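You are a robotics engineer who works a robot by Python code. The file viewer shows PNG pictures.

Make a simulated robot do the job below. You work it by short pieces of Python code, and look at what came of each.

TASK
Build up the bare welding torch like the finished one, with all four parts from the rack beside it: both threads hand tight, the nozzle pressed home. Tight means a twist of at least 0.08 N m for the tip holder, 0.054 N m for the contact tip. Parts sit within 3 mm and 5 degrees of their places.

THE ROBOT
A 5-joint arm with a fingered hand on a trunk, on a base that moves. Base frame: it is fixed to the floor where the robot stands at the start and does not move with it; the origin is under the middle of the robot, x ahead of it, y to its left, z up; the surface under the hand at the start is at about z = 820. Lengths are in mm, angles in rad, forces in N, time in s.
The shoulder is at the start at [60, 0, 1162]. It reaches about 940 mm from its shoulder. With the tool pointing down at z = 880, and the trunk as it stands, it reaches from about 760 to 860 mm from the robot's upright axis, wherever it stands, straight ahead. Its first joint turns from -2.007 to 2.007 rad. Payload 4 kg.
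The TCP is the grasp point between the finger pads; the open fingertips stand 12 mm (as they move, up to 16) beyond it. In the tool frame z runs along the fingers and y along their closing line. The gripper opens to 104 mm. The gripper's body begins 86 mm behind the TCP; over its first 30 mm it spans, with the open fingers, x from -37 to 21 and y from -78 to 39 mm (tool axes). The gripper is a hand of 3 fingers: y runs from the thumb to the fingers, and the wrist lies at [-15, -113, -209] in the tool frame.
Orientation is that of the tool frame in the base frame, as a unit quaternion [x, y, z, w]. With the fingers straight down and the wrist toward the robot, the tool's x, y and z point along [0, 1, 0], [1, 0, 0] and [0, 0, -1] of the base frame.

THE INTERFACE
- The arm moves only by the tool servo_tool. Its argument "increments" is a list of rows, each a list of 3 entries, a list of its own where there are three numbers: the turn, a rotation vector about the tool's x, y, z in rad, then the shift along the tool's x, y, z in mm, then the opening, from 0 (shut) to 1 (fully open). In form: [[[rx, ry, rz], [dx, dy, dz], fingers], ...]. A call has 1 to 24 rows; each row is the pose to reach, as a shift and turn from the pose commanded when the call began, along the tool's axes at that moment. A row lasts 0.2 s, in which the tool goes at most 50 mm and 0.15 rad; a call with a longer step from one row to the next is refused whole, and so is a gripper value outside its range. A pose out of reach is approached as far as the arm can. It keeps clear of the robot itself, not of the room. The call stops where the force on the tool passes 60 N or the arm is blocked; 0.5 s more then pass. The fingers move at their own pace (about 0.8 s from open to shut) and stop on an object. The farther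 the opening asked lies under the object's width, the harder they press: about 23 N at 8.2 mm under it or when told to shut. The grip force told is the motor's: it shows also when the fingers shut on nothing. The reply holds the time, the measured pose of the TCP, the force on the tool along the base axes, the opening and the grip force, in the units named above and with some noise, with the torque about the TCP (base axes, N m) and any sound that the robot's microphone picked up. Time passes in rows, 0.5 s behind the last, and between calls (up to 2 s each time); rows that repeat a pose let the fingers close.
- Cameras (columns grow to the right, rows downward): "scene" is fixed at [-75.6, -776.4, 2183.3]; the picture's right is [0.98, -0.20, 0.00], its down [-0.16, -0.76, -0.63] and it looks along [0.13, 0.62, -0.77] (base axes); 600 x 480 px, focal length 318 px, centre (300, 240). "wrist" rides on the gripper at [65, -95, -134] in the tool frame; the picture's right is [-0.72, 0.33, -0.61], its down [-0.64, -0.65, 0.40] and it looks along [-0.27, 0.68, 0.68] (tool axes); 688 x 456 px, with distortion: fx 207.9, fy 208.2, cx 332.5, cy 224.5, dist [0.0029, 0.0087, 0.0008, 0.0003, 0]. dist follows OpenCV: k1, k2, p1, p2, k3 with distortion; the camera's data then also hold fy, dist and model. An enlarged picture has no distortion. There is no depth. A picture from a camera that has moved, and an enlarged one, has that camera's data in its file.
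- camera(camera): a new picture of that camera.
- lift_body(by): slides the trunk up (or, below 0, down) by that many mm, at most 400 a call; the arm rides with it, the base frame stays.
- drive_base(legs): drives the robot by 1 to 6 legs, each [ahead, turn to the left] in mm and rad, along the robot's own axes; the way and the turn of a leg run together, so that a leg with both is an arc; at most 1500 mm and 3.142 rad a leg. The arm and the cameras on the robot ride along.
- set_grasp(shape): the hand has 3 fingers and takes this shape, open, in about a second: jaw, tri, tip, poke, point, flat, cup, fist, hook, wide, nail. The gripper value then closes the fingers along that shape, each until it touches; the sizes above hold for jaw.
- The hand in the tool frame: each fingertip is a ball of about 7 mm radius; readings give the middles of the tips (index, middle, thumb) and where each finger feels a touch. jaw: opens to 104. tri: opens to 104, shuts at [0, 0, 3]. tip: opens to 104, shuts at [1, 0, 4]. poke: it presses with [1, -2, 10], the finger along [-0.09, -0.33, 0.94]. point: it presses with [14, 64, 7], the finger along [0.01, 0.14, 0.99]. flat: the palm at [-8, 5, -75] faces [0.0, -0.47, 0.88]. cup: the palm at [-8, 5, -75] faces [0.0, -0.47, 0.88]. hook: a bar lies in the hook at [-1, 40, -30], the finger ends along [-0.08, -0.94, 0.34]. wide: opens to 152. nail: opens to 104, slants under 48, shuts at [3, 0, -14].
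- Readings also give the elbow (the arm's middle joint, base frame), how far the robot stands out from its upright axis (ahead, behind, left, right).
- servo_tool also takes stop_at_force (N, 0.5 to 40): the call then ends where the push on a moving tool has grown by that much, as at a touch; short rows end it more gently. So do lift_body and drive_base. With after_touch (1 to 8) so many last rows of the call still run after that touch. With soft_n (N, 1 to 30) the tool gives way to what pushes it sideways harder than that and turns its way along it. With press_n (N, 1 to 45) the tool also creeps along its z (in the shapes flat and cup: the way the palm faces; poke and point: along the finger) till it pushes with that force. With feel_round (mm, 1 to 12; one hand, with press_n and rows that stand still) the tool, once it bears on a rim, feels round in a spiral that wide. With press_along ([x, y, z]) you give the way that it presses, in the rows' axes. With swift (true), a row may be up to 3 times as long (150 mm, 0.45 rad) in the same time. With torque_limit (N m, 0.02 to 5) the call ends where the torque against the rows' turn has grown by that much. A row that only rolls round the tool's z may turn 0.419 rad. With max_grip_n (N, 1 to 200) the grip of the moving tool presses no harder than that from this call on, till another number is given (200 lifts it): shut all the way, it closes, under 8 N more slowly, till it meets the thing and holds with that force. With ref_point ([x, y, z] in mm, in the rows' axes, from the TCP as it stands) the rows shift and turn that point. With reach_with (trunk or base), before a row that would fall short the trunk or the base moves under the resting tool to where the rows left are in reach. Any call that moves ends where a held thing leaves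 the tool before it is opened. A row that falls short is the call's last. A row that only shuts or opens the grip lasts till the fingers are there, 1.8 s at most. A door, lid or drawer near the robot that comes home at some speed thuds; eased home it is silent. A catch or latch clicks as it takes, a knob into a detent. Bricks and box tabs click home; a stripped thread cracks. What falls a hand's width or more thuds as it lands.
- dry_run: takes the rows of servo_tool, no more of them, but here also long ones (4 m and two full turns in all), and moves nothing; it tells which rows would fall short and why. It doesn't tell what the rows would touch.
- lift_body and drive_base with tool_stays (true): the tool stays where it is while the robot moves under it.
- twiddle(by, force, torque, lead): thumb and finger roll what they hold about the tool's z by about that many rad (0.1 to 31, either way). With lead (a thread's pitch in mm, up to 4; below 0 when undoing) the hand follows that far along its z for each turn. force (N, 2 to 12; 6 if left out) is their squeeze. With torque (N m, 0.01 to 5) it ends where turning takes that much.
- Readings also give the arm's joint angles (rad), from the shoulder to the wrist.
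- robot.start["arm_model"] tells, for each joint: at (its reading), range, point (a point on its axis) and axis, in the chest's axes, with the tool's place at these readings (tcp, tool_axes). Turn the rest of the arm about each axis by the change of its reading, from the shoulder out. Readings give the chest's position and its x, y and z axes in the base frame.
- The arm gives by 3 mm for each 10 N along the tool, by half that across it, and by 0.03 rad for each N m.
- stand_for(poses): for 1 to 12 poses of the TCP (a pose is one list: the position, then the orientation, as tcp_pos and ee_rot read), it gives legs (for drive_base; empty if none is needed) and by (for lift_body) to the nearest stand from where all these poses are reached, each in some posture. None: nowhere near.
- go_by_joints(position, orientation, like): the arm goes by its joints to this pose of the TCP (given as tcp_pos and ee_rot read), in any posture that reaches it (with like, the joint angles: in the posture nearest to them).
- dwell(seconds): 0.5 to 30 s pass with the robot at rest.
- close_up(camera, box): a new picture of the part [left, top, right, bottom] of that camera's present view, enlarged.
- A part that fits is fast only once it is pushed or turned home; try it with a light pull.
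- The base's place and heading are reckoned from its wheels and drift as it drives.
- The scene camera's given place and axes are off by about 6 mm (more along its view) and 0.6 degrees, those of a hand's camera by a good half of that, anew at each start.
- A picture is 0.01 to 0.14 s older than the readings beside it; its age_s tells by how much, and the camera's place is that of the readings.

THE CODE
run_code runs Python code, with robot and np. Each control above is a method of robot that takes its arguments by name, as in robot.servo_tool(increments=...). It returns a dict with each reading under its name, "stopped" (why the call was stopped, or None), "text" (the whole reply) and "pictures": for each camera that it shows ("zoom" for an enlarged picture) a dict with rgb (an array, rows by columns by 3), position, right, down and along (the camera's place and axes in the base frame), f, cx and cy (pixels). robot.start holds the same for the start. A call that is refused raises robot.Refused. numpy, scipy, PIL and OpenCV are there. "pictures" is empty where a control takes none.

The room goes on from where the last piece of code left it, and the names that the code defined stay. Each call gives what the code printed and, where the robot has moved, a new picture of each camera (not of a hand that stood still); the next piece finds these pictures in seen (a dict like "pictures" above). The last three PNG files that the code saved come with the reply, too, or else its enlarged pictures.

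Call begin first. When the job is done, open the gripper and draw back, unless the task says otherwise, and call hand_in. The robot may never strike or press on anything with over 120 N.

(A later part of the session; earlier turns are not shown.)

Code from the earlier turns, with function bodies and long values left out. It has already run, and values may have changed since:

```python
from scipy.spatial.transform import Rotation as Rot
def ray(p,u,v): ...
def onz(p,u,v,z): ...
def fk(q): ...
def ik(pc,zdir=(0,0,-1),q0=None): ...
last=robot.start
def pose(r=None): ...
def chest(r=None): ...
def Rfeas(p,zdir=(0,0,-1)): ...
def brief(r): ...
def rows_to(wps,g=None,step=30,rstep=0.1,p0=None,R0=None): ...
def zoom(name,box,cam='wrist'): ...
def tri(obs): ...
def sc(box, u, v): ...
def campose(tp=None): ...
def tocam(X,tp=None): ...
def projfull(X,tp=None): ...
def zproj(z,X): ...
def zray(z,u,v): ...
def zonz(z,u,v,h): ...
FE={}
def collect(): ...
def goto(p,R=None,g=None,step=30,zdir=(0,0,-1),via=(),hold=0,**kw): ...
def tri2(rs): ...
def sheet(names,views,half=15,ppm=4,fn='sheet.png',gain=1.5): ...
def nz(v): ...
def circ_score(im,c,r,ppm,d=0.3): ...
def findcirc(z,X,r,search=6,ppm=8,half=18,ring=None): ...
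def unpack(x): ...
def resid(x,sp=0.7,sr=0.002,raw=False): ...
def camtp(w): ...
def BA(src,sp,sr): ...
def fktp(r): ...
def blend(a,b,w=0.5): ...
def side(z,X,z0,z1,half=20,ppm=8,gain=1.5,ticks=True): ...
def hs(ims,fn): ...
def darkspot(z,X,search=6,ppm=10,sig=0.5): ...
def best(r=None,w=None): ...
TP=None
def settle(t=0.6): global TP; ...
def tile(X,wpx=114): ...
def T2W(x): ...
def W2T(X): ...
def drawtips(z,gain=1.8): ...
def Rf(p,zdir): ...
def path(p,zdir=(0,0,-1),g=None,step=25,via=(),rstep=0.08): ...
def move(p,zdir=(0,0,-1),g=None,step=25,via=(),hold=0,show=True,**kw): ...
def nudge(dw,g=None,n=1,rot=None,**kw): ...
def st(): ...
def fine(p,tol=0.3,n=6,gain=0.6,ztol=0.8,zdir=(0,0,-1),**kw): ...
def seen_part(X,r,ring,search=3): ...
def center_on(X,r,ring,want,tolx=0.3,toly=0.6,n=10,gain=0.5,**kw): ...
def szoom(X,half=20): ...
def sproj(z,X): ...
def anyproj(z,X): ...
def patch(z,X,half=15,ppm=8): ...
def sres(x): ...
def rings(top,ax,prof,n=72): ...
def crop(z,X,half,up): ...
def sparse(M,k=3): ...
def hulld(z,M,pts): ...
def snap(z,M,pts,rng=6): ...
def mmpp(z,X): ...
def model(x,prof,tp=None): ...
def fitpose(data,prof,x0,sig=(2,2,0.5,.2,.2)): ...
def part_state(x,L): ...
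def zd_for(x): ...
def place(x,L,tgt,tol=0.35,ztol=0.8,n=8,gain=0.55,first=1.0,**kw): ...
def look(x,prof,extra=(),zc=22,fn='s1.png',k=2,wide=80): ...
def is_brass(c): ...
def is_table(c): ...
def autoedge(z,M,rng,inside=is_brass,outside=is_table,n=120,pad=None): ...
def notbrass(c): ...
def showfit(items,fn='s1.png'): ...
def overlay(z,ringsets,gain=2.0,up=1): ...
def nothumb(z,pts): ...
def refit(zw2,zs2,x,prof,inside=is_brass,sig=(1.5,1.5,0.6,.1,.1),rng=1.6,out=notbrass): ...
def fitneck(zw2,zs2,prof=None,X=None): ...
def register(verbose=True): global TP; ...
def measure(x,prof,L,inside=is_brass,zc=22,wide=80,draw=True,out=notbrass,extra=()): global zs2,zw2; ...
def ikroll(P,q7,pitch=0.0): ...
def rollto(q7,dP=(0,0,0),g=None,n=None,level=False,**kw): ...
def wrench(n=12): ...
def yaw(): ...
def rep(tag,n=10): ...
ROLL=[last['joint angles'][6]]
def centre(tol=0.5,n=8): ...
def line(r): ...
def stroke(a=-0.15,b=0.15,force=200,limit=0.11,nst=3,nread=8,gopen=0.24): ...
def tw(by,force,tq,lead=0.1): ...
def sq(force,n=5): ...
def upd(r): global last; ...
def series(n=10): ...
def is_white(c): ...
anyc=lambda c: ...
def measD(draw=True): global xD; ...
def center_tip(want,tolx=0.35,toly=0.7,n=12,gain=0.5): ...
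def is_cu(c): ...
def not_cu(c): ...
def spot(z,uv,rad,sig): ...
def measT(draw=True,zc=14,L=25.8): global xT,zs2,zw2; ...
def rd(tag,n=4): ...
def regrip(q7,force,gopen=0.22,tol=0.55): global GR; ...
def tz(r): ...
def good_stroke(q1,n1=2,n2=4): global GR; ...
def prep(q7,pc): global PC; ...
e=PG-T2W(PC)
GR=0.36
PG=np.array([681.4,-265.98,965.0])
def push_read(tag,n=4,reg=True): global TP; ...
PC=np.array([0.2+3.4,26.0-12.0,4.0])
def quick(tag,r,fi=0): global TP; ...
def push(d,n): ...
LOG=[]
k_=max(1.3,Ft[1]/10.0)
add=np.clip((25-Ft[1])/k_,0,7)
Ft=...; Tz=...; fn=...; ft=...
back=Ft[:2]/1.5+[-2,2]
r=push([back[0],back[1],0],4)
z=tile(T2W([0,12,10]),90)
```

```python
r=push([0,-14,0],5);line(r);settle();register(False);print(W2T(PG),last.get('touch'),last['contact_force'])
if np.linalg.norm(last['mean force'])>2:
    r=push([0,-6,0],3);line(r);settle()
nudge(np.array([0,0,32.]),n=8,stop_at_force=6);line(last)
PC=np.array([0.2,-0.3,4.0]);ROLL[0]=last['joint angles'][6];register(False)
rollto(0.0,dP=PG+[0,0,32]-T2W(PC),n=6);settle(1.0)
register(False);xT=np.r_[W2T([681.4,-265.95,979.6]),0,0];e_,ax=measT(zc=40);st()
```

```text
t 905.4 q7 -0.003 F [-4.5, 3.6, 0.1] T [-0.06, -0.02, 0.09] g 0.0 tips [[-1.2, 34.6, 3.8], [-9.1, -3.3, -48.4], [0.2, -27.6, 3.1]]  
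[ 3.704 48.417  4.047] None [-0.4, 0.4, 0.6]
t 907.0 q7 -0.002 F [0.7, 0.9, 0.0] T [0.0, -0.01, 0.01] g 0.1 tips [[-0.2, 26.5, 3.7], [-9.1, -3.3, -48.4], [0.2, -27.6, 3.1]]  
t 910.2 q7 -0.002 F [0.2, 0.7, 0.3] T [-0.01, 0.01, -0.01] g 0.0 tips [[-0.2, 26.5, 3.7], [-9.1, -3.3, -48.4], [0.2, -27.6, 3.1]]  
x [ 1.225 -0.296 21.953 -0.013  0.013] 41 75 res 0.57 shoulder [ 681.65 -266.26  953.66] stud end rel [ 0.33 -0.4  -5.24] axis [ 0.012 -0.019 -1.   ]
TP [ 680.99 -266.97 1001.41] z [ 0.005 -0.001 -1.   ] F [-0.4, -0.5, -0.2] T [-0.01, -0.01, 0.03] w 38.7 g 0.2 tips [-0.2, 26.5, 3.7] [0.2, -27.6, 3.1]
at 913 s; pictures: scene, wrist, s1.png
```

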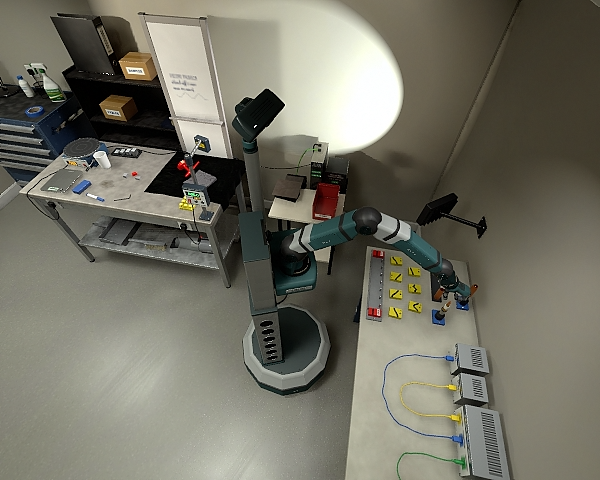

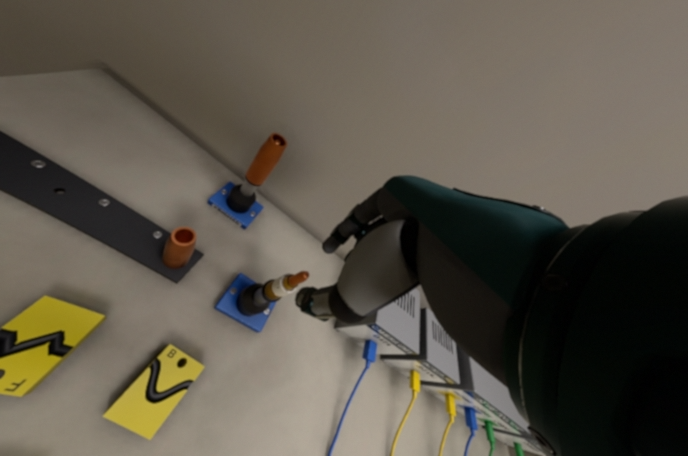

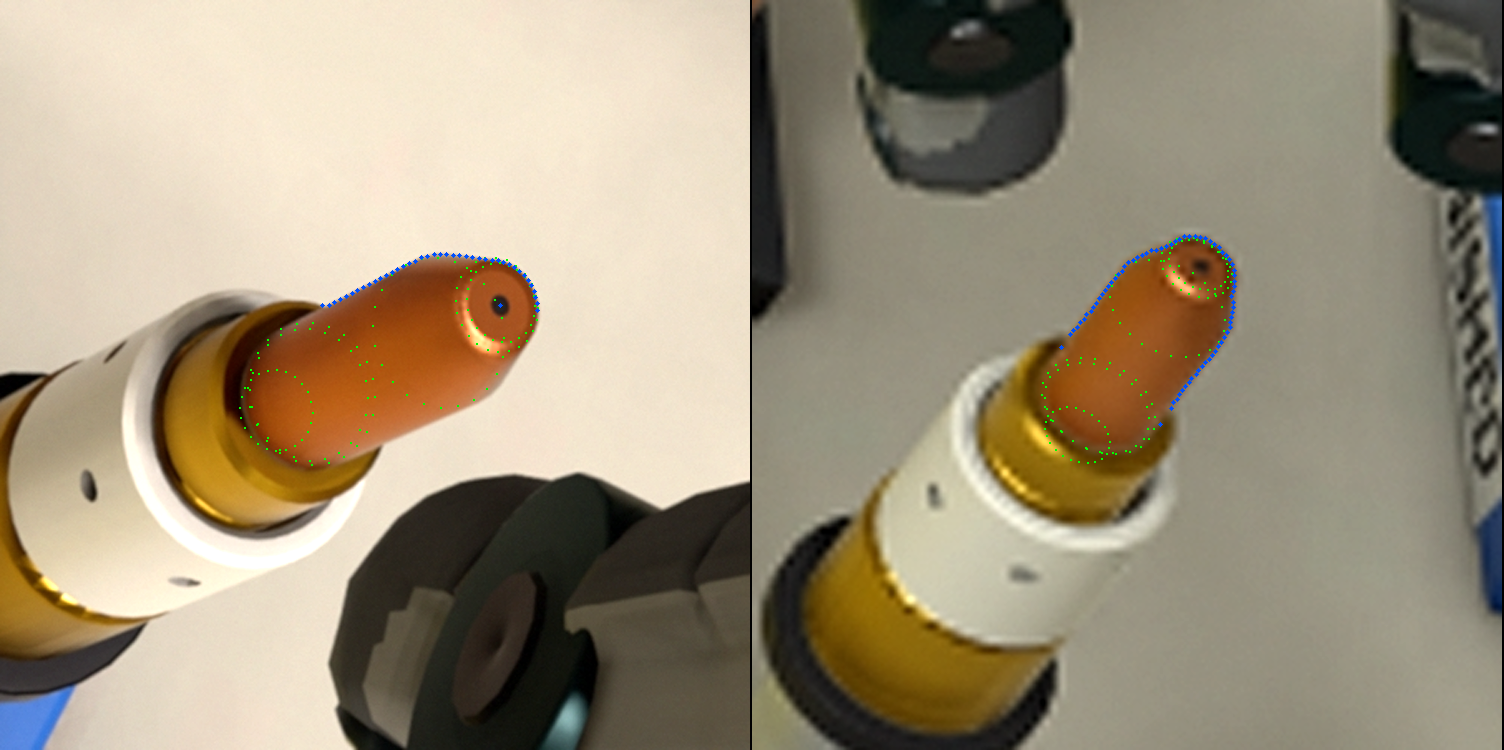

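```python
GR=0.2
upd(robot.servo_tool(increments=[[[0,0,0],[0,0,0],GR]]*2));settle();register(False)
PG=np.array([681.4,-265.98,965.0])
e=PG-T2W(PC);rollto(0.0,dP=[e[0],e[1],0],n=2);settle(1.0);register(False)
rollto(0.0,dP=PG-T2W(PC),n=8,stop_at_force=5);settle(1.0);register(False);centre(0.45,10);st()
for tq in (0.04,0.046,0.052,0.058,0.064):
    r=tw(4,12,tq,lead=0.1)
    if 'rose to' not in r['text']:
        line(upd(robot.servo_tool(increments=[[[0,0,0],[0,0,0],GR]])));break
settle();xT=np.r_[W2T([681.4,-265.95,979.6]),0,0];e_,ax=measT();st()
```

```text
[-1.08 -0.81 -0.88] [-1.06 -0.78 -0.83] [0.03 0.05 0.38] 
TP [ 681.54 -266.33  968.62] z [ 0.005 -0.001 -1.   ] F [-0.5, -0.6, -0.1] T [-0.01, 0.0, -0.02] w 21.3 g 0.0 tips [0.4, 17.0, 3.0] [-0.1, -18.2, 2.9]
0.04 fingers rolled: 0.733 | strokes: 2 | stopped: the wrist has no room to roll 934.2 [-0.02, -0.04, -0.01] 8.4 
t 935.5 q7 0.002 F [0.2, 0.2, 0.2] T [0.01, 0.0, -0.03] g 0.0 tips [[-0.5, 18.9, 4.2], [-8.6, -3.7, -48.8], [-0.6, -18.2, 2.0]]  
x [  1.247  -0.812 -10.612  -0.008   0.002] 42 75 res 0.56 shoulder [ 681.47 -266.14  953.77] stud end rel [ 0.11 -0.24 -5.13] axis [ 0.003 -0.009 -1.   ]
TP [ 681.66 -267.39  968.96] z [ 0.005 -0.001 -1.   ] F [-0.6, 0.2, -0.8] T [-0.01, 0.01, -0.01] w 21.9 g 0.0 tips [-0.5, 18.9, 4.2] [0.1, -18.1, 2.5]
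at 936 s; pictures: scene, wrist, s1.png
```

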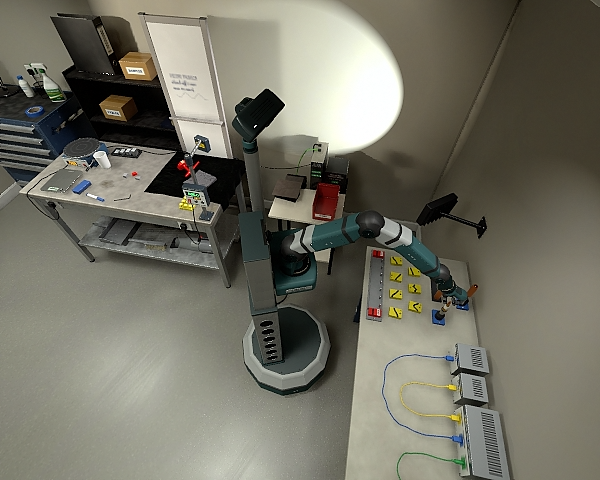

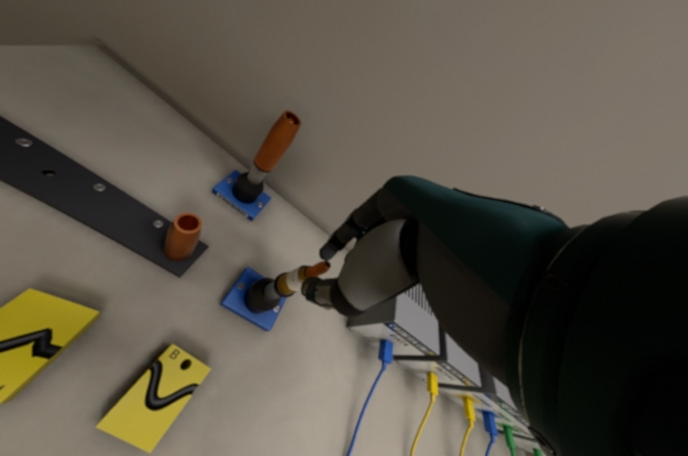

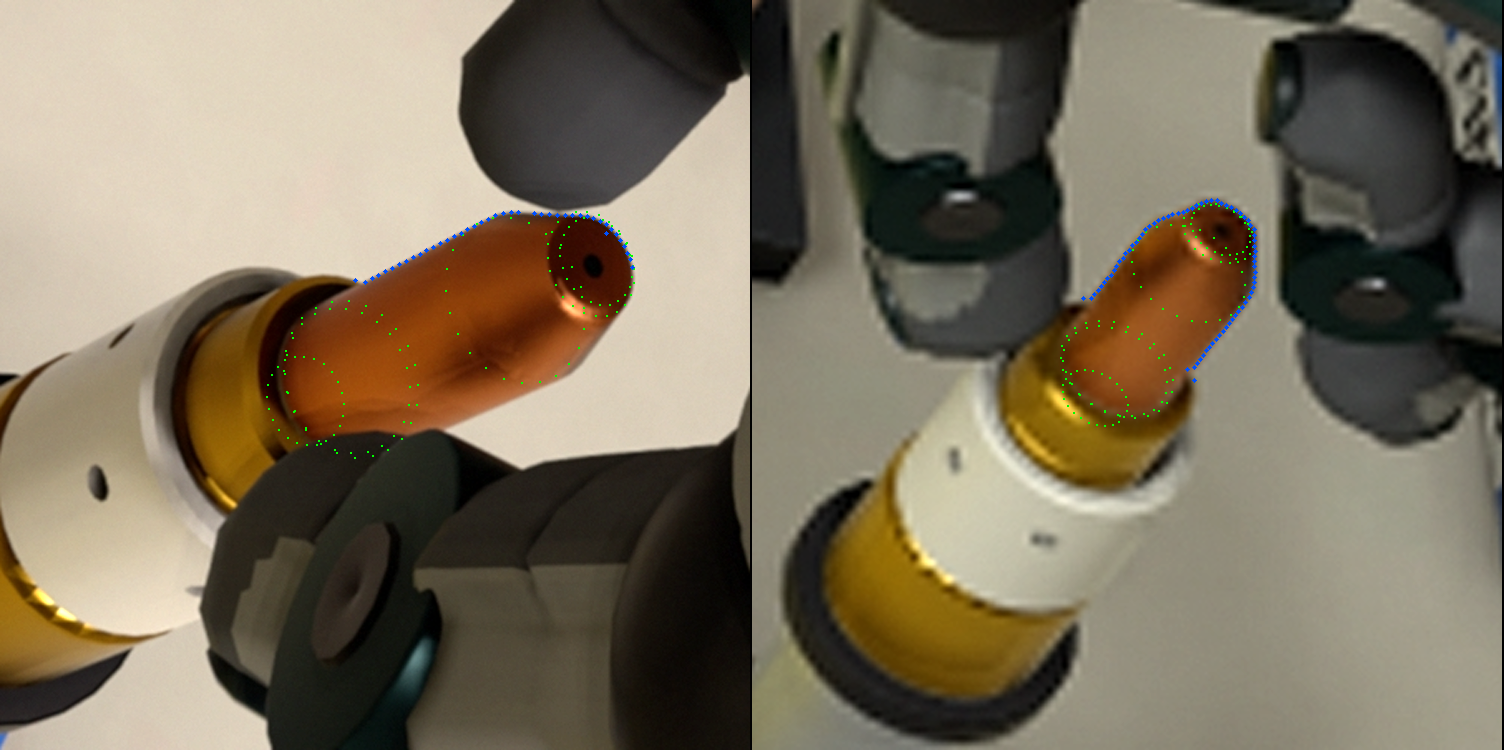

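```python
GR=0.36
upd(robot.servo_tool(increments=[[[0,0,0],[0,0,0],GR]]*3));settle();register(False)
F0=np.array([0.2,26.0])
PC=np.array([0.2+2.2,26.0-11.0,4.0]);PG=np.array([681.4,-265.98,964.5]);ROLL[0]=last['joint angles'][6]
rollto(0.0,dP=PG-T2W(PC),n=5,stop_at_force=4);settle(1.0);register(False);centre(0.55,8)
def state(tag):
    global TP
    r0=last;r=upd(robot.dwell(seconds=0.5));TP=best(r);register(False)
    F=np.array(r['mean force']);Ft=TP[1].T@F;c=W2T(PG)
    off=np.cross(np.r_[PG[:2]-TP[0][:2],0]/1000,F)[2];Tz=r['wrist_torque'][2]-off
    f=np.array(r['fingertips'][0]);dev=np.linalg.norm(f[:2]-F0);fc=f[:2] if dev>2 else (f[:2]+F0)/2
    m=fc-c[:2];d=np.linalg.norm(m);m/=d;t=np.array([m[1],-m[0]]);fn=Ft[:2]@m;ft=Ft[:2]@t
    print(tag,'F',Ft.round(1),'part',c.round(1),'idx',f,'d %.1f ang %.0f'%(d,np.degrees(np.arctan2(-m[0],m[1]))),'Fn %.1f Ft %.1f'%(fn,ft),'Tgeo %.3f'%(ft*0.0046),'Tz %.3f'%Tz)
    return dict(F=Ft,m=m,t=t,fn=fn,ft=ft,Tz=Tz,dev=dev,d=d)
def servo_force(s,fn,ft,mx=1.4,k=1.8):
    e=fn*s['m']+ft*s['t']-s['F'][:2];d=-e/k;n=np.linalg.norm(d)
    if n>mx:d*=mx/n
    if s['dev']>3 and fn>s['fn']: d*=0.3
    push([d[0],d[1],0],1)
s=state('start')
for i in range(18):
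    servo_force(s,min(20.5,s['fn']+3),0.1*s['fn']);s=state('N%d'%i)
    if s['fn']>18.5 or s['dev']>6 or (i>5 and s['fn']<2):break
```

```text
[-0.24 -0.86  0.14] [ 0.6  -0.08  0.2 ] [0.55 0.91 0.35] [ 0.13  0.27 -0.12] 
start F [-0.6  0.5  0.4] part [ 2.7 15.   4.1] idx [-0.2 25.6  4. ] d 11.1 ang 14 Fn 0.6 Ft -0.4 Tgeo -0.002 Tz -0.040
N0 F [-0.9  1.1 -0.2] part [ 2.2 15.9  4.2] idx [-0.2 25.6  4. ] d 10.2 ang 12 Fn 1.3 Ft -0.6 Tgeo -0.003 Tz -0.004
N1 F [-0.4  3.  -0.6] part [ 1.8 17.   4.3] idx [ 0.8 27.6  3.9] d 9.8 ang 8 Fn 3.0 Ft -0.0 Tgeo -0.000 Tz -0.027
N2 F [-1.   4.9  0.6] part [ 2.1 18.   4.4] idx [ 0.8 27.6  3.9] d 9.0 ang 10 Fn 4.9 Ft -0.1 Tgeo -0.000 Tz 0.008
N3 F [-1.   8.  -0.1] part [ 2.3 18.5  4.4] idx [-0.1 27.6  3. ] d 8.6 ang 15 Fn 7.9 Ft 1.1 Tgeo 0.005 Tz 0.007
N4 F [-1.  10.4 -0.2] part [ 2.8 19.   4.3] idx [ 0.2 27.7  3.9] d 8.2 ang 18 Fn 10.2 Ft 2.3 Tgeo 0.010 Tz -0.032
N5 F [-2.2 13.3  0.4] part [ 2.2 18.9  4.4] idx [ 0.5 27.   4.2] d 7.8 ang 13 Fn 13.5 Ft 0.9 Tgeo 0.004 Tz -0.019
N6 F [-2.9 16.   2. ] part [ 2.8 18.9  4.6] idx [-0.8 26.6  4.2] d 8.0 ang 23 Fn 15.9 Ft 3.6 Tgeo 0.016 Tz -0.019
N7 F [-3.9 17.3  0.7] part [ 2.1 18.9  4.7] idx [ 0.  26.4  3.9] d 7.5 ang 15 Fn 17.7 Ft 0.7 Tgeo 0.003 Tz 0.020
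N8 F [-5.  20.3  0.8] part [ 3.9 19.3  4.7] idx [ 0.  26.4  3.9] d 7.8 ang 29 Fn 20.2 Ft 5.3 Tgeo 0.025 Tz 0.075
at 955 s; pictures: scene, wrist, 3430_zoom.png, 3431_zoom.png, 3432_zoom.png
```

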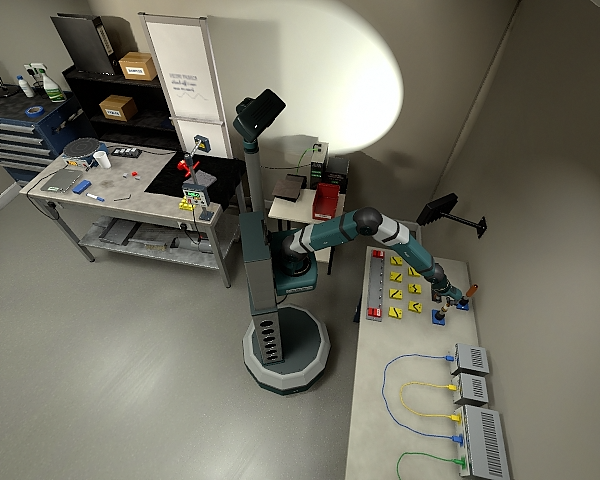

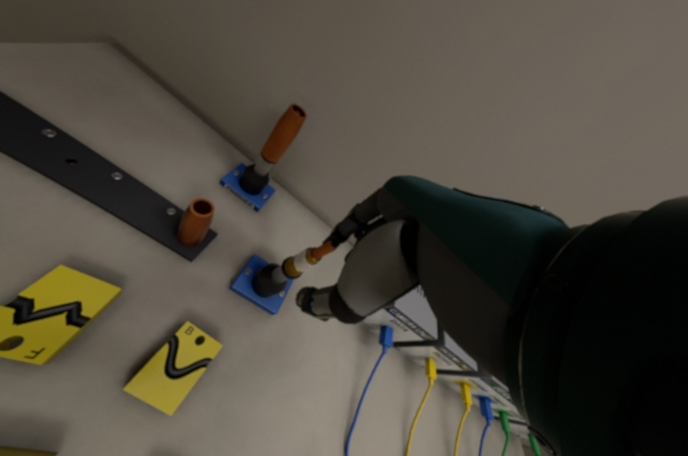

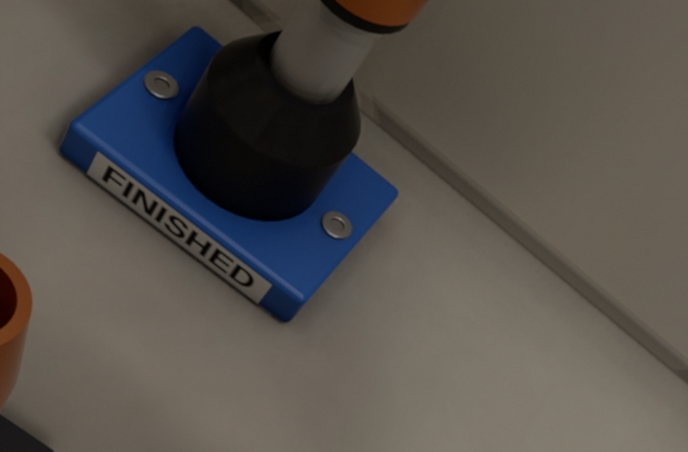

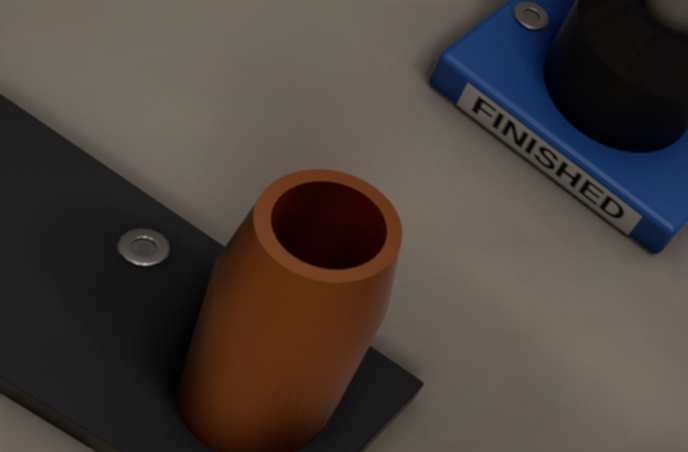

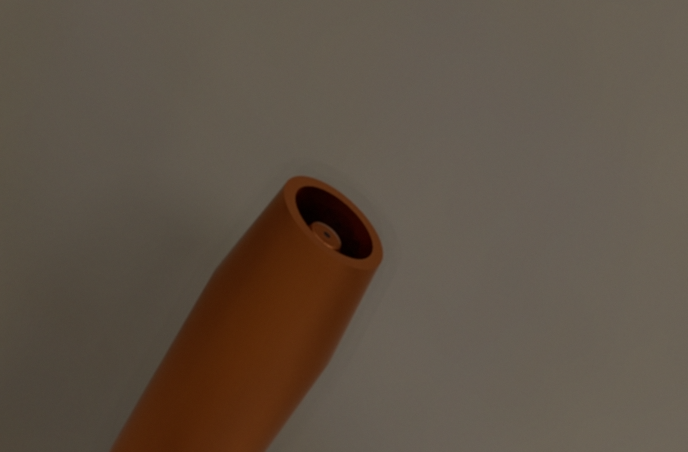

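```python
s=state('now');HI=[]
for i in range(12):
    if s['fn']<10 or s['dev']>5:print('lost');break
    servo_force(s,21,min(14.5,s['ft']+4),mx=1.4,k=2.2);s=state('T%d'%i)
    if s['ft']>11.5 or (s['Tz']>0.06 and s['ft']>9):HI.append((s['Tz'],s['ft']*0.0046))
    if len(HI)>=6 or -s['m'][0]>0.8:break
print(np.array(HI).T,np.mean(HI,0) if HI else None)
for i in range(22):
    if np.linalg.norm(s['F'][:2])<1.0:break
    fn=s['fn']-(3 if s['ft']<0.45*s['fn'] else 0);ft=max(0.2*fn,s['ft']-4)
    servo_force(s,max(fn,-1),ft,mx=1.6,k=1.8);s=state('R%d'%i)
z=tile(T2W([0,12,10]),90);hs([drawtips(z),szoom(T2W([0,10,10]),13)['rgb']],'s1.png')
```

```text
now F [-3.3 20.4  1.4] part [ 2.4 19.2  4.6] idx [-0.8 26.9  4.4] d 7.7 ang 21 Fn 20.3 Ft 4.2 Tgeo 0.019 Tz 0.034
T0 F [-3.1 22.9  1.1] part [ 4.7 19.4  4.7] idx [ 1.6 27.   3.5] d 8.1 ang 28 Fn 21.6 Ft 8.1 Tgeo 0.037 Tz -0.051
T1 F [-2.2 25.1  2.3] part [ 3.3 19.5  4.4] idx [-1.  27.6  4.2] d 9.2 ang 28 Fn 23.2 Ft 9.8 Tgeo 0.045 Tz 0.085
T2 F [-1.3 23.5  1.5] part [ 5.6 19.3  4.6] idx [ 0.9 28.   4. ] d 9.9 ang 29 Fn 21.3 Ft 10.2 Tgeo 0.047 Tz 0.008
T3 F [-0.2 24.6  2.4] part [ 6.  19.6  4.7] idx [ 0.9 28.   4. ] d 9.8 ang 31 Fn 21.1 Ft 12.6 Tgeo 0.058 Tz 0.032
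T4 F [ -2.2 -12.4  -0.3] part [ 6.6 35.1  4.1] idx [ 0.3 15.7  2.2] d 20.4 ang 162 Fn 12.5 Ft -1.7 Tgeo -0.008 Tz -0.004
lost
[[0.085 0.032]
 [0.045 0.058]] [0.059 0.052]
R0 F [ -4.  -24.1  -2.1] part [ 6.  39.9  3.6] idx [-0.1 22.7  4.2] d 18.3 ang 161 Fn 24.0 Ft -4.2 Tgeo -0.019 Tz -0.042
R1 F [ -6.  -27.1  -2.2] part [ 6.  41.5  3.4] idx [ 0.  25.   4.1] d 17.0 ang 160 Fn 27.5 Ft -3.9 Tgeo -0.018 Tz -0.016
R2 F [ -7.6 -27.   -2.4] part [ 5.7 42.4  3.3] idx [ 0.5 26.6  3.9] d 17.0 ang 162 Fn 28.0 Ft -1.3 Tgeo -0.006 Tz -0.032
R3 F [ -9.6 -25.5  -0.4] part [ 5.6 43.2  3.2] idx [-0.2 26.6  3.4] d 17.9 ang 162 Fn 27.2 Ft 1.1 Tgeo 0.005 Tz -0.009
R4 F [-10.5 -21.6  -1.8] part [ 5.5 43.5  3.3] idx [-0.9 27.   3.6] d 17.9 ang 161 Fn 23.9 Ft 2.8 Tgeo 0.013 Tz -0.033
R5 F [-11.1 -18.1  -1.3] part [ 5.9 43.4  3.3] idx [-0.9 27.   3.6] d 18.0 ang 160 Fn 20.8 Ft 4.1 Tgeo 0.019 Tz -0.007
R6 F [ -9.8 -15.6  -1. ] part [ 5.9 43.8  3.3] idx [-0.9 27.   3.6] d 18.4 ang 160 Fn 18.0 Ft 3.9 Tgeo 0.018 Tz -0.014
R7 F [ -8.4 -11.6  -0.5] part [ 6.  44.   3.5] idx [-0.9 27.   3.6] d 18.6 ang 160 Fn 13.7 Ft 3.9 Tgeo 0.018 Tz -0.031
R8 F [-6.4 -9.1  0.1] part [ 6.3 44.   3.5] idx [ 0.2 27.4  5.3] d 18.3 ang 161 Fn 10.7 Ft 3.0 Tgeo 0.014 Tz 0.023
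R9 F [-3.4 -5.8  0.5] part [ 5.8 43.7  3.5] idx [-0.5 27.2  3.9] d 18.2 ang 161 Fn 6.6 Ft 1.3 Tgeo 0.006 Tz -0.005
R10 F [-2.2 -3.4  0.4] part [ 5.6 44.8  3.8] idx [ 0.  27.8  3.9] d 18.8 ang 163 Fn 3.9 Ft 1.1 Tgeo 0.005 Tz -0.012
R11 F [-0.1 -0.7 -0.6] part [ 5.8 43.6  4.1] idx [ 0.2 26.3  3.5] d 18.3 ang 162 Fn 0.7 Ft -0.2 Tgeo -0.001 Tz -0.032
at 974 s; pictures: scene, wrist, s1.png
```

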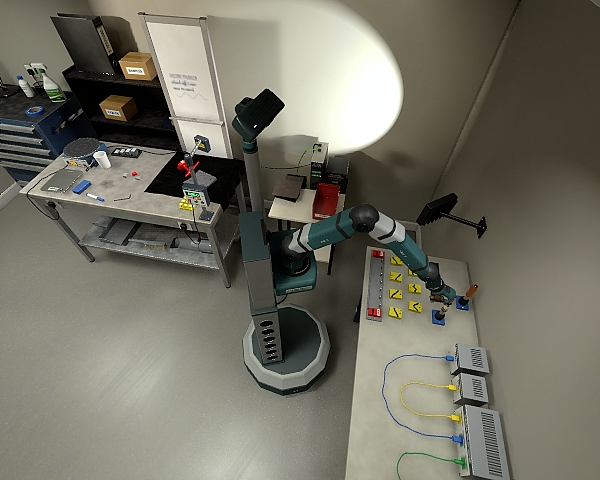

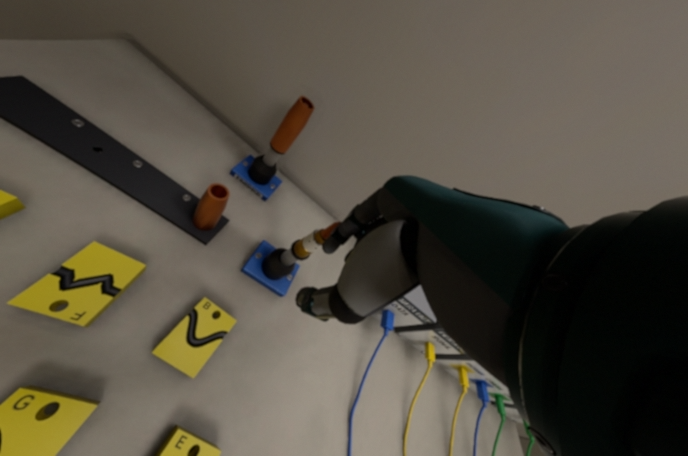

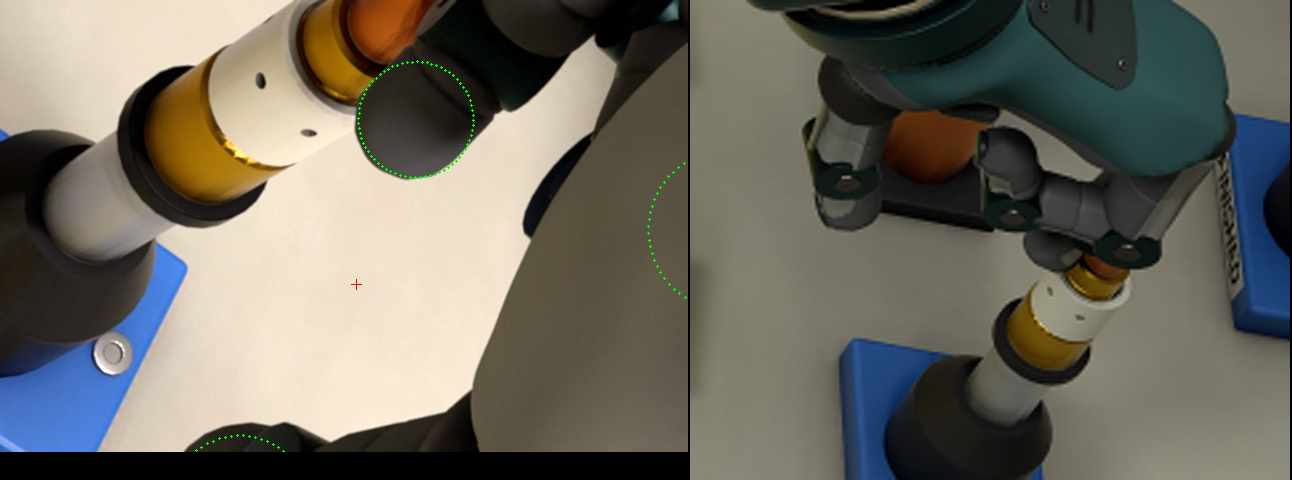

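```python
r=push([-2,-7,0],3);line(r);settle(1.0)
nudge(np.array([0,0,32.]),n=8,stop_at_force=6);line(last)
GR=0.2;PC=np.array([0.2,-0.3,4.0]);PG=np.array([681.4,-265.98,965.0]);ROLL[0]=last['joint angles'][6];register(False)
rollto(0.0,dP=PG+[0,0,32]-T2W(PC),n=6);settle(1.0);register(False)
e=PG-T2W(PC);rollto(0.0,dP=[e[0],e[1],0],n=2);settle(1.0);register(False)
rollto(0.0,dP=PG-T2W(PC),n=8,stop_at_force=5);settle(1.0);register(False);centre(0.45,10);st()
for tq in (0.03,0.03,0.03):
    r=tw(4,12,tq,lead=0.1)
    if 'rose to' not in r['text']:
        line(upd(robot.servo_tool(increments=[[[0,0,0],[0,0,0],GR]])));break
settle();register(False);xT=np.r_[W2T([681.4,-265.95,979.6]),0,0];e_,ax=measT();st()
```

```text
t 975.3 q7 -0.007 F [-0.2, -0.8, 1.0] T [0.01, -0.02, 0.0] g 0.0 tips [[0.2, 26.3, 3.5], [-9.4, -3.1, -47.1], [0.6, -27.5, 2.4]]  
t 979.0 q7 -0.009 F [-0.4, 0.3, 0.2] T [0.01, 0.01, 0.01] g 0.0 tips [[0.2, 26.3, 3.5], [-9.4, -3.1, -47.1], [0.6, -27.5, 2.4]]  
[0.87 0.26 0.63] [0.88 0.25 0.65] [-0.36  0.38 -0.27] [-0.29  0.37 -0.19] [-0.65 -0.6  -0.05] [ 0.47  0.16 -0.01] [ 0.49  0.18 -0.  ] [0.5  0.19 0.02] [ 0.25 -0.82  0.09] [0.4  0.12 0.24] 
TP [ 681.16 -266.4   968.76] z [ 0.007 -0.002 -1.   ] F [0.2, 0.4, -0.5] T [-0.02, 0.0, 0.03] w 19.8 g 0.1 tips [0.3, 16.7, 4.3] [0.2, -17.5, 2.2]
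0.03 fingers rolled: 0.367 | strokes: 1 | stopped: the twist at the wrist rose to the torque asked for 1000.5 [-0.01, -0.02, 0.04] 15.2 
0.03 fingers rolled: 0.314 | strokes: 1 | stopped: the twist at the wrist rose to the torque asked for 1006.1 [-0.01, -0.02, -0.01] 15.2 
0.03 fingers rolled: 0.332 | strokes: 1 | stopped: the twist at the wrist rose to the torque asked for 1011.7 [0.02, -0.01, 0.04] 16.8 
x [  0.217  -0.269 -10.808  -0.015   0.019] 46 71 res 0.58 shoulder [ 681.77 -266.37  953.73] stud end rel [ 0.49 -0.54 -5.17] axis [ 0.019 -0.023 -1.   ]
TP [ 681.52 -266.09  968.71] z [ 0.007 -0.002 -1.   ] F [0.3, -0.4, 0.2] T [-0.02, 0.0, 0.01] w 15.2 g 0.0 tips [0.5, 14.2, 4.2] [0.0, -15.5, 3.0]
at 1012 s; pictures: scene, wrist, s1.png
```

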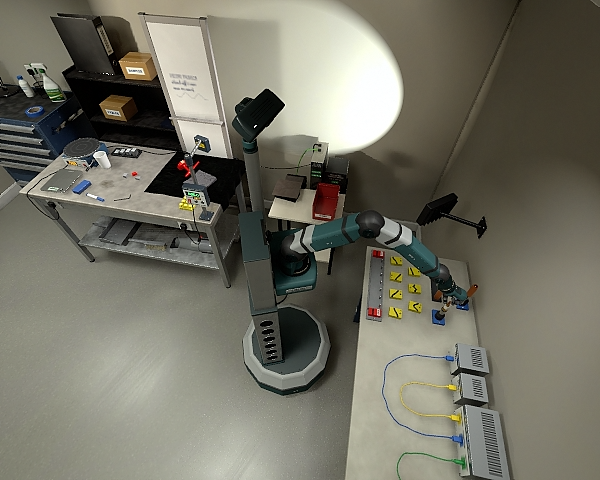

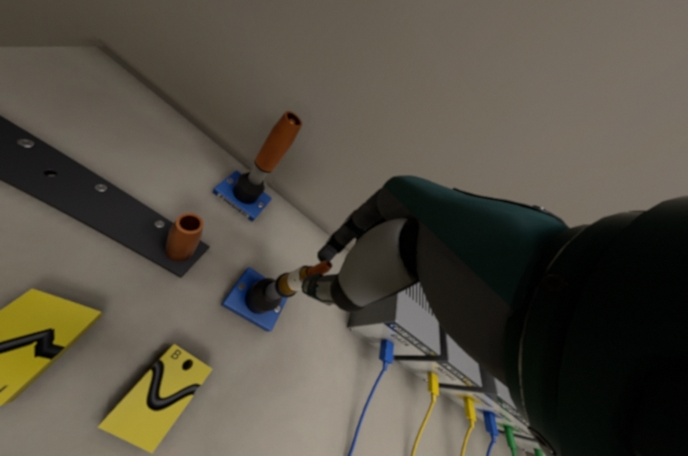

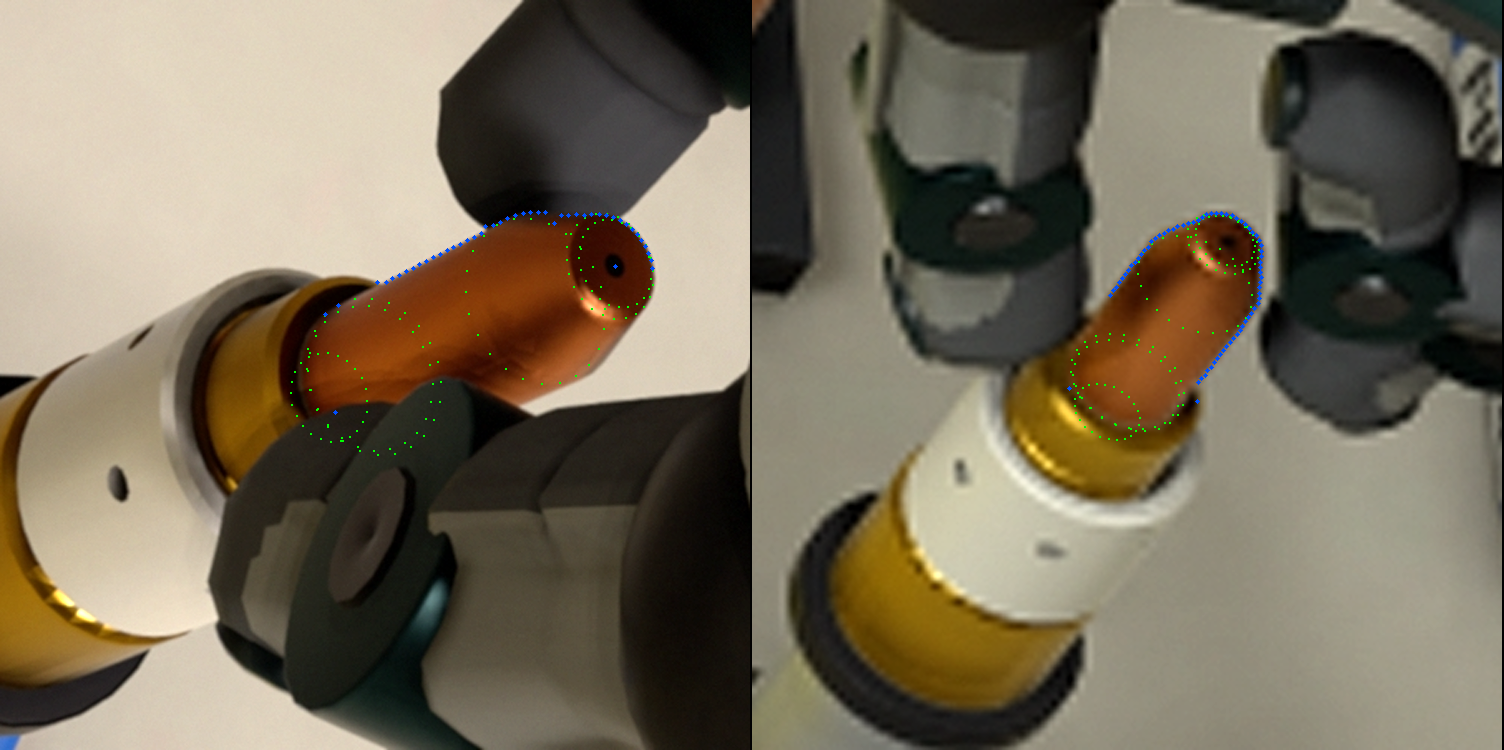

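```python
GR=0.38
upd(robot.servo_tool(increments=[[[0,0,0],[0,0,0],GR]]*2));settle()
N_=FE['noz'].copy()
zn=tile(N_+[0,0,-36],150);zf=tile(FE['fin']+[0,0,-40],150)
ims=[side(zn,N_,810,920,half=20,ppm=7,gain=2),side(zf,FE['fin'],885,995,half=20,ppm=7,gain=2)]
nudge(np.array([0,0,40.]),n=8,stop_at_force=6)
move([N_[0],N_[1],935],via=[(705,-205,1005),(N_[0],N_[1],985)],step=20,stop_at_force=8)
P_,rad,sc_,z=seen_part(N_,8.0,10.3);print(P_,W2T(P_),rad,sc_)
hs(ims,'s2.png');hs([drawtips(z)],'s1.png')
```

```text
at [ 722.37 -167.43  934.82] err [ 0.23  0.9  -0.18] z [ 0.003  0.004 -1.   ] F [0.0, -0.9, 0.0] w 37.1 g 0.0
[ 721.93  -168.045  901.975] [-0.871 -0.316 32.838] [ 7.903 10.12 ] 7.616317191666175
at 1024 s; pictures: scene, wrist, s2.png, s1.png
```

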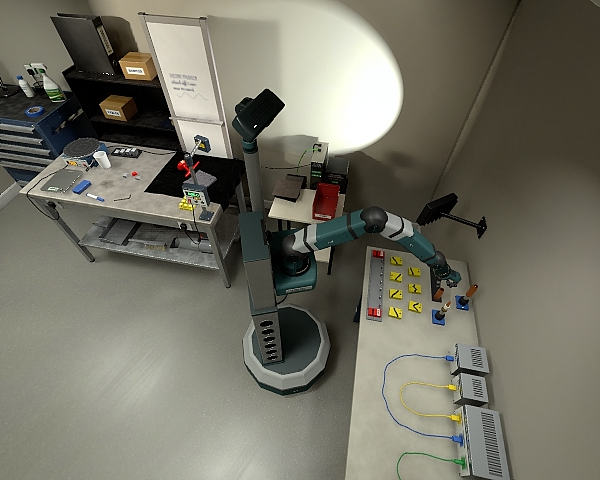

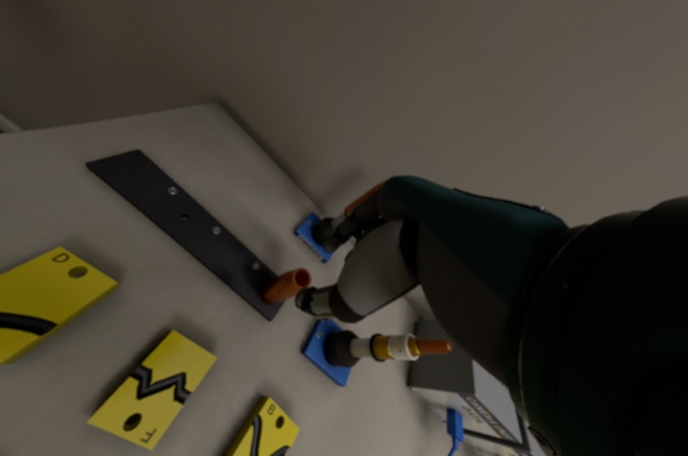

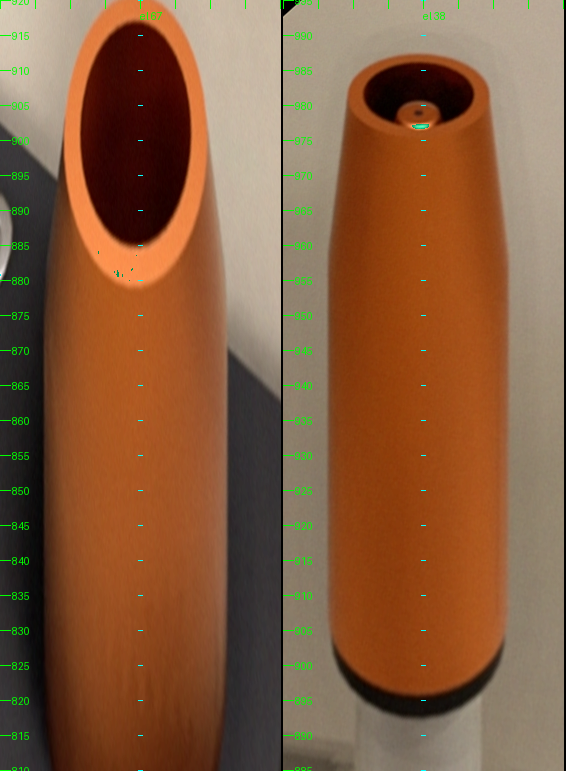

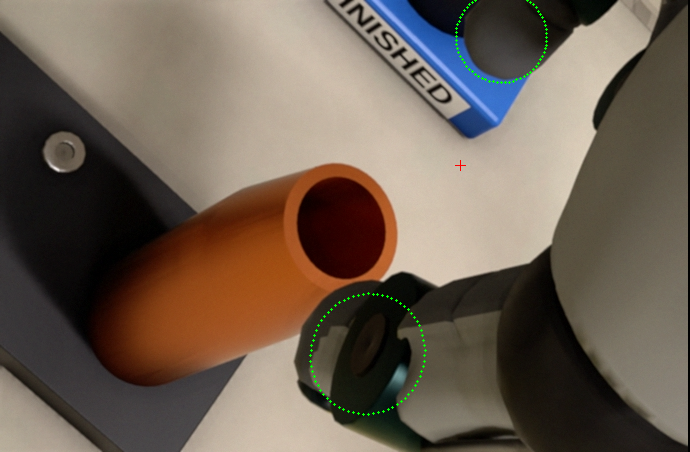

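```python
tgt=np.array([722.0,-168.2,880.0])
nudge((tgt-TP[0])*[1,1,0]+[0,0,-28],n=5,stop_at_force=4)
nudge(tgt-TP[0],n=8,stop_at_force=4);st()
z=tile(T2W([0,0,-5]),114);P_,rad,sc_=findcirc(z,N_,7.9,ring=10.15,search=3);print(W2T(P_),rad,sc_,W2T(N_))
hs([drawtips(z),szoom(T2W([0,0,10]),16)['rgb']],'s1.png')
```

```text
TP [ 721.76 -168.55  880.16] z [ 0.003  0.003 -1.   ] F [-0.7, 0.0, -1.1] T [-0.02, -0.02, 0.03] w 37.1 g 0.0 tips [0.6, 26.1, 4.5] [-0.1, -28.3, 2.4]
[  1.053  -0.    -21.808] [ 7.913 10.04 ] 4.779264042640588 [  0.398   0.333 -21.81 ]
at 1029 s; pictures: scene, wrist, s1.png
```

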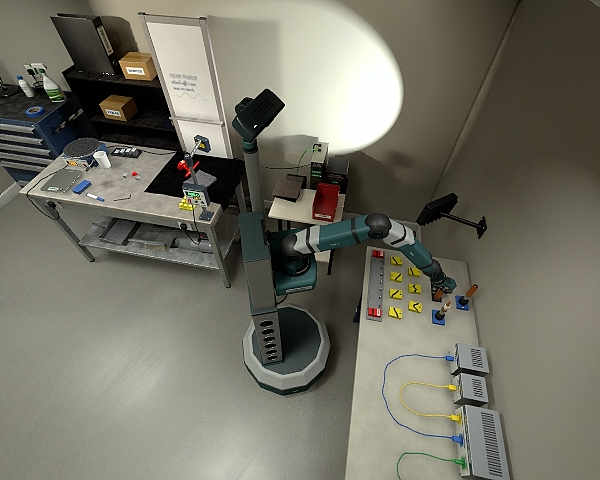

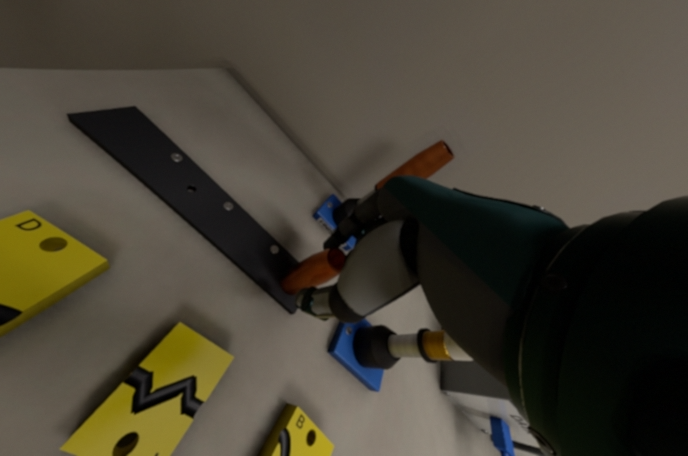

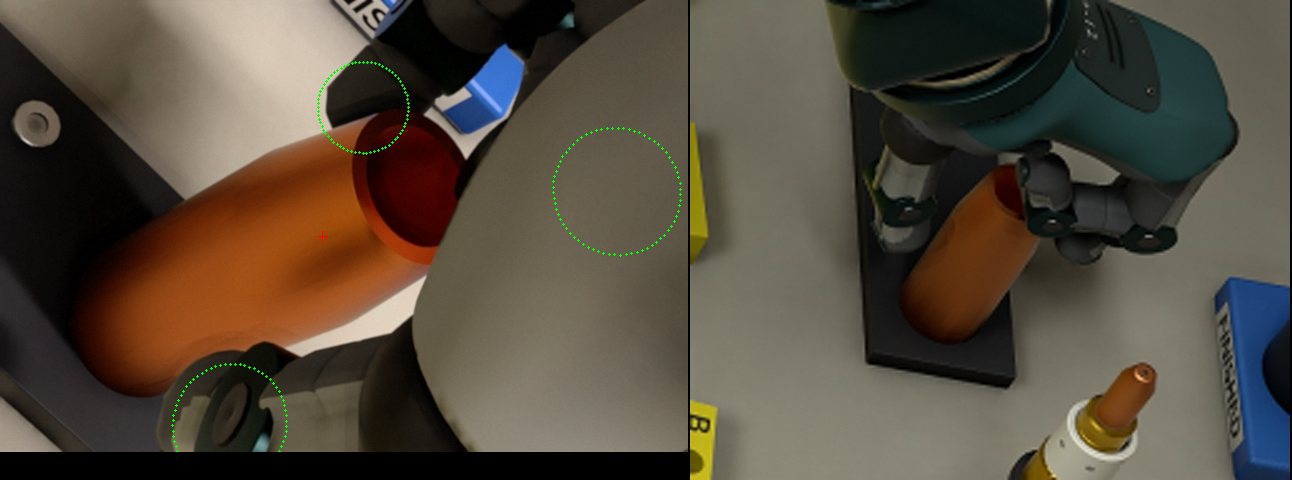

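```python
GR=0.0
r=upd(robot.servo_tool(increments=[[[0,0,0],[0,0,0],0.0]]*2,max_grip_n=8));line(r);print(r.get('touch'))
settle();z=tile(T2W([0,0,10]),114);ims=[drawtips(z)]
nudge(np.array([0,0,30.]),n=8,stop_at_force=8);line(last);print(last.get('touch'),last['mean force'])
z=tile(T2W([0,0,10]),114);ims.append(drawtips(z));hs(ims,'s1.png')
hs([szoom(T2W([0,0,20]),16)['rgb']],'s2.png')
```

```text
t 1030.8 q7 0.007 F [-0.4, 1.2, 0.1] T [0.0, 0.01, -0.01] g 7.9 tips [[-0.2, 17.8, 3.8], [-8.9, -4.0, -54.1], [0.6, -16.4, 2.7]]  
[[-0.1, 14.2, 4.2], None, [0.1, -12.5, 3.1]]
t 1034.0 q7 0.007 F [1.4, 0.1, -1.7] T [0.0, 0.0, -0.02] g 8.1 tips [[-0.2, 17.8, 3.8], [-9.0, -3.1, -58.8], [0.6, -16.4, 2.7]]  
[[-1.2, 14.3, 3.9], None, [0.6, -12.1, 3.1]] [-0.14, 0.01, -1.48]
at 1034 s; pictures: scene, wrist, s1.png, s2.png
```

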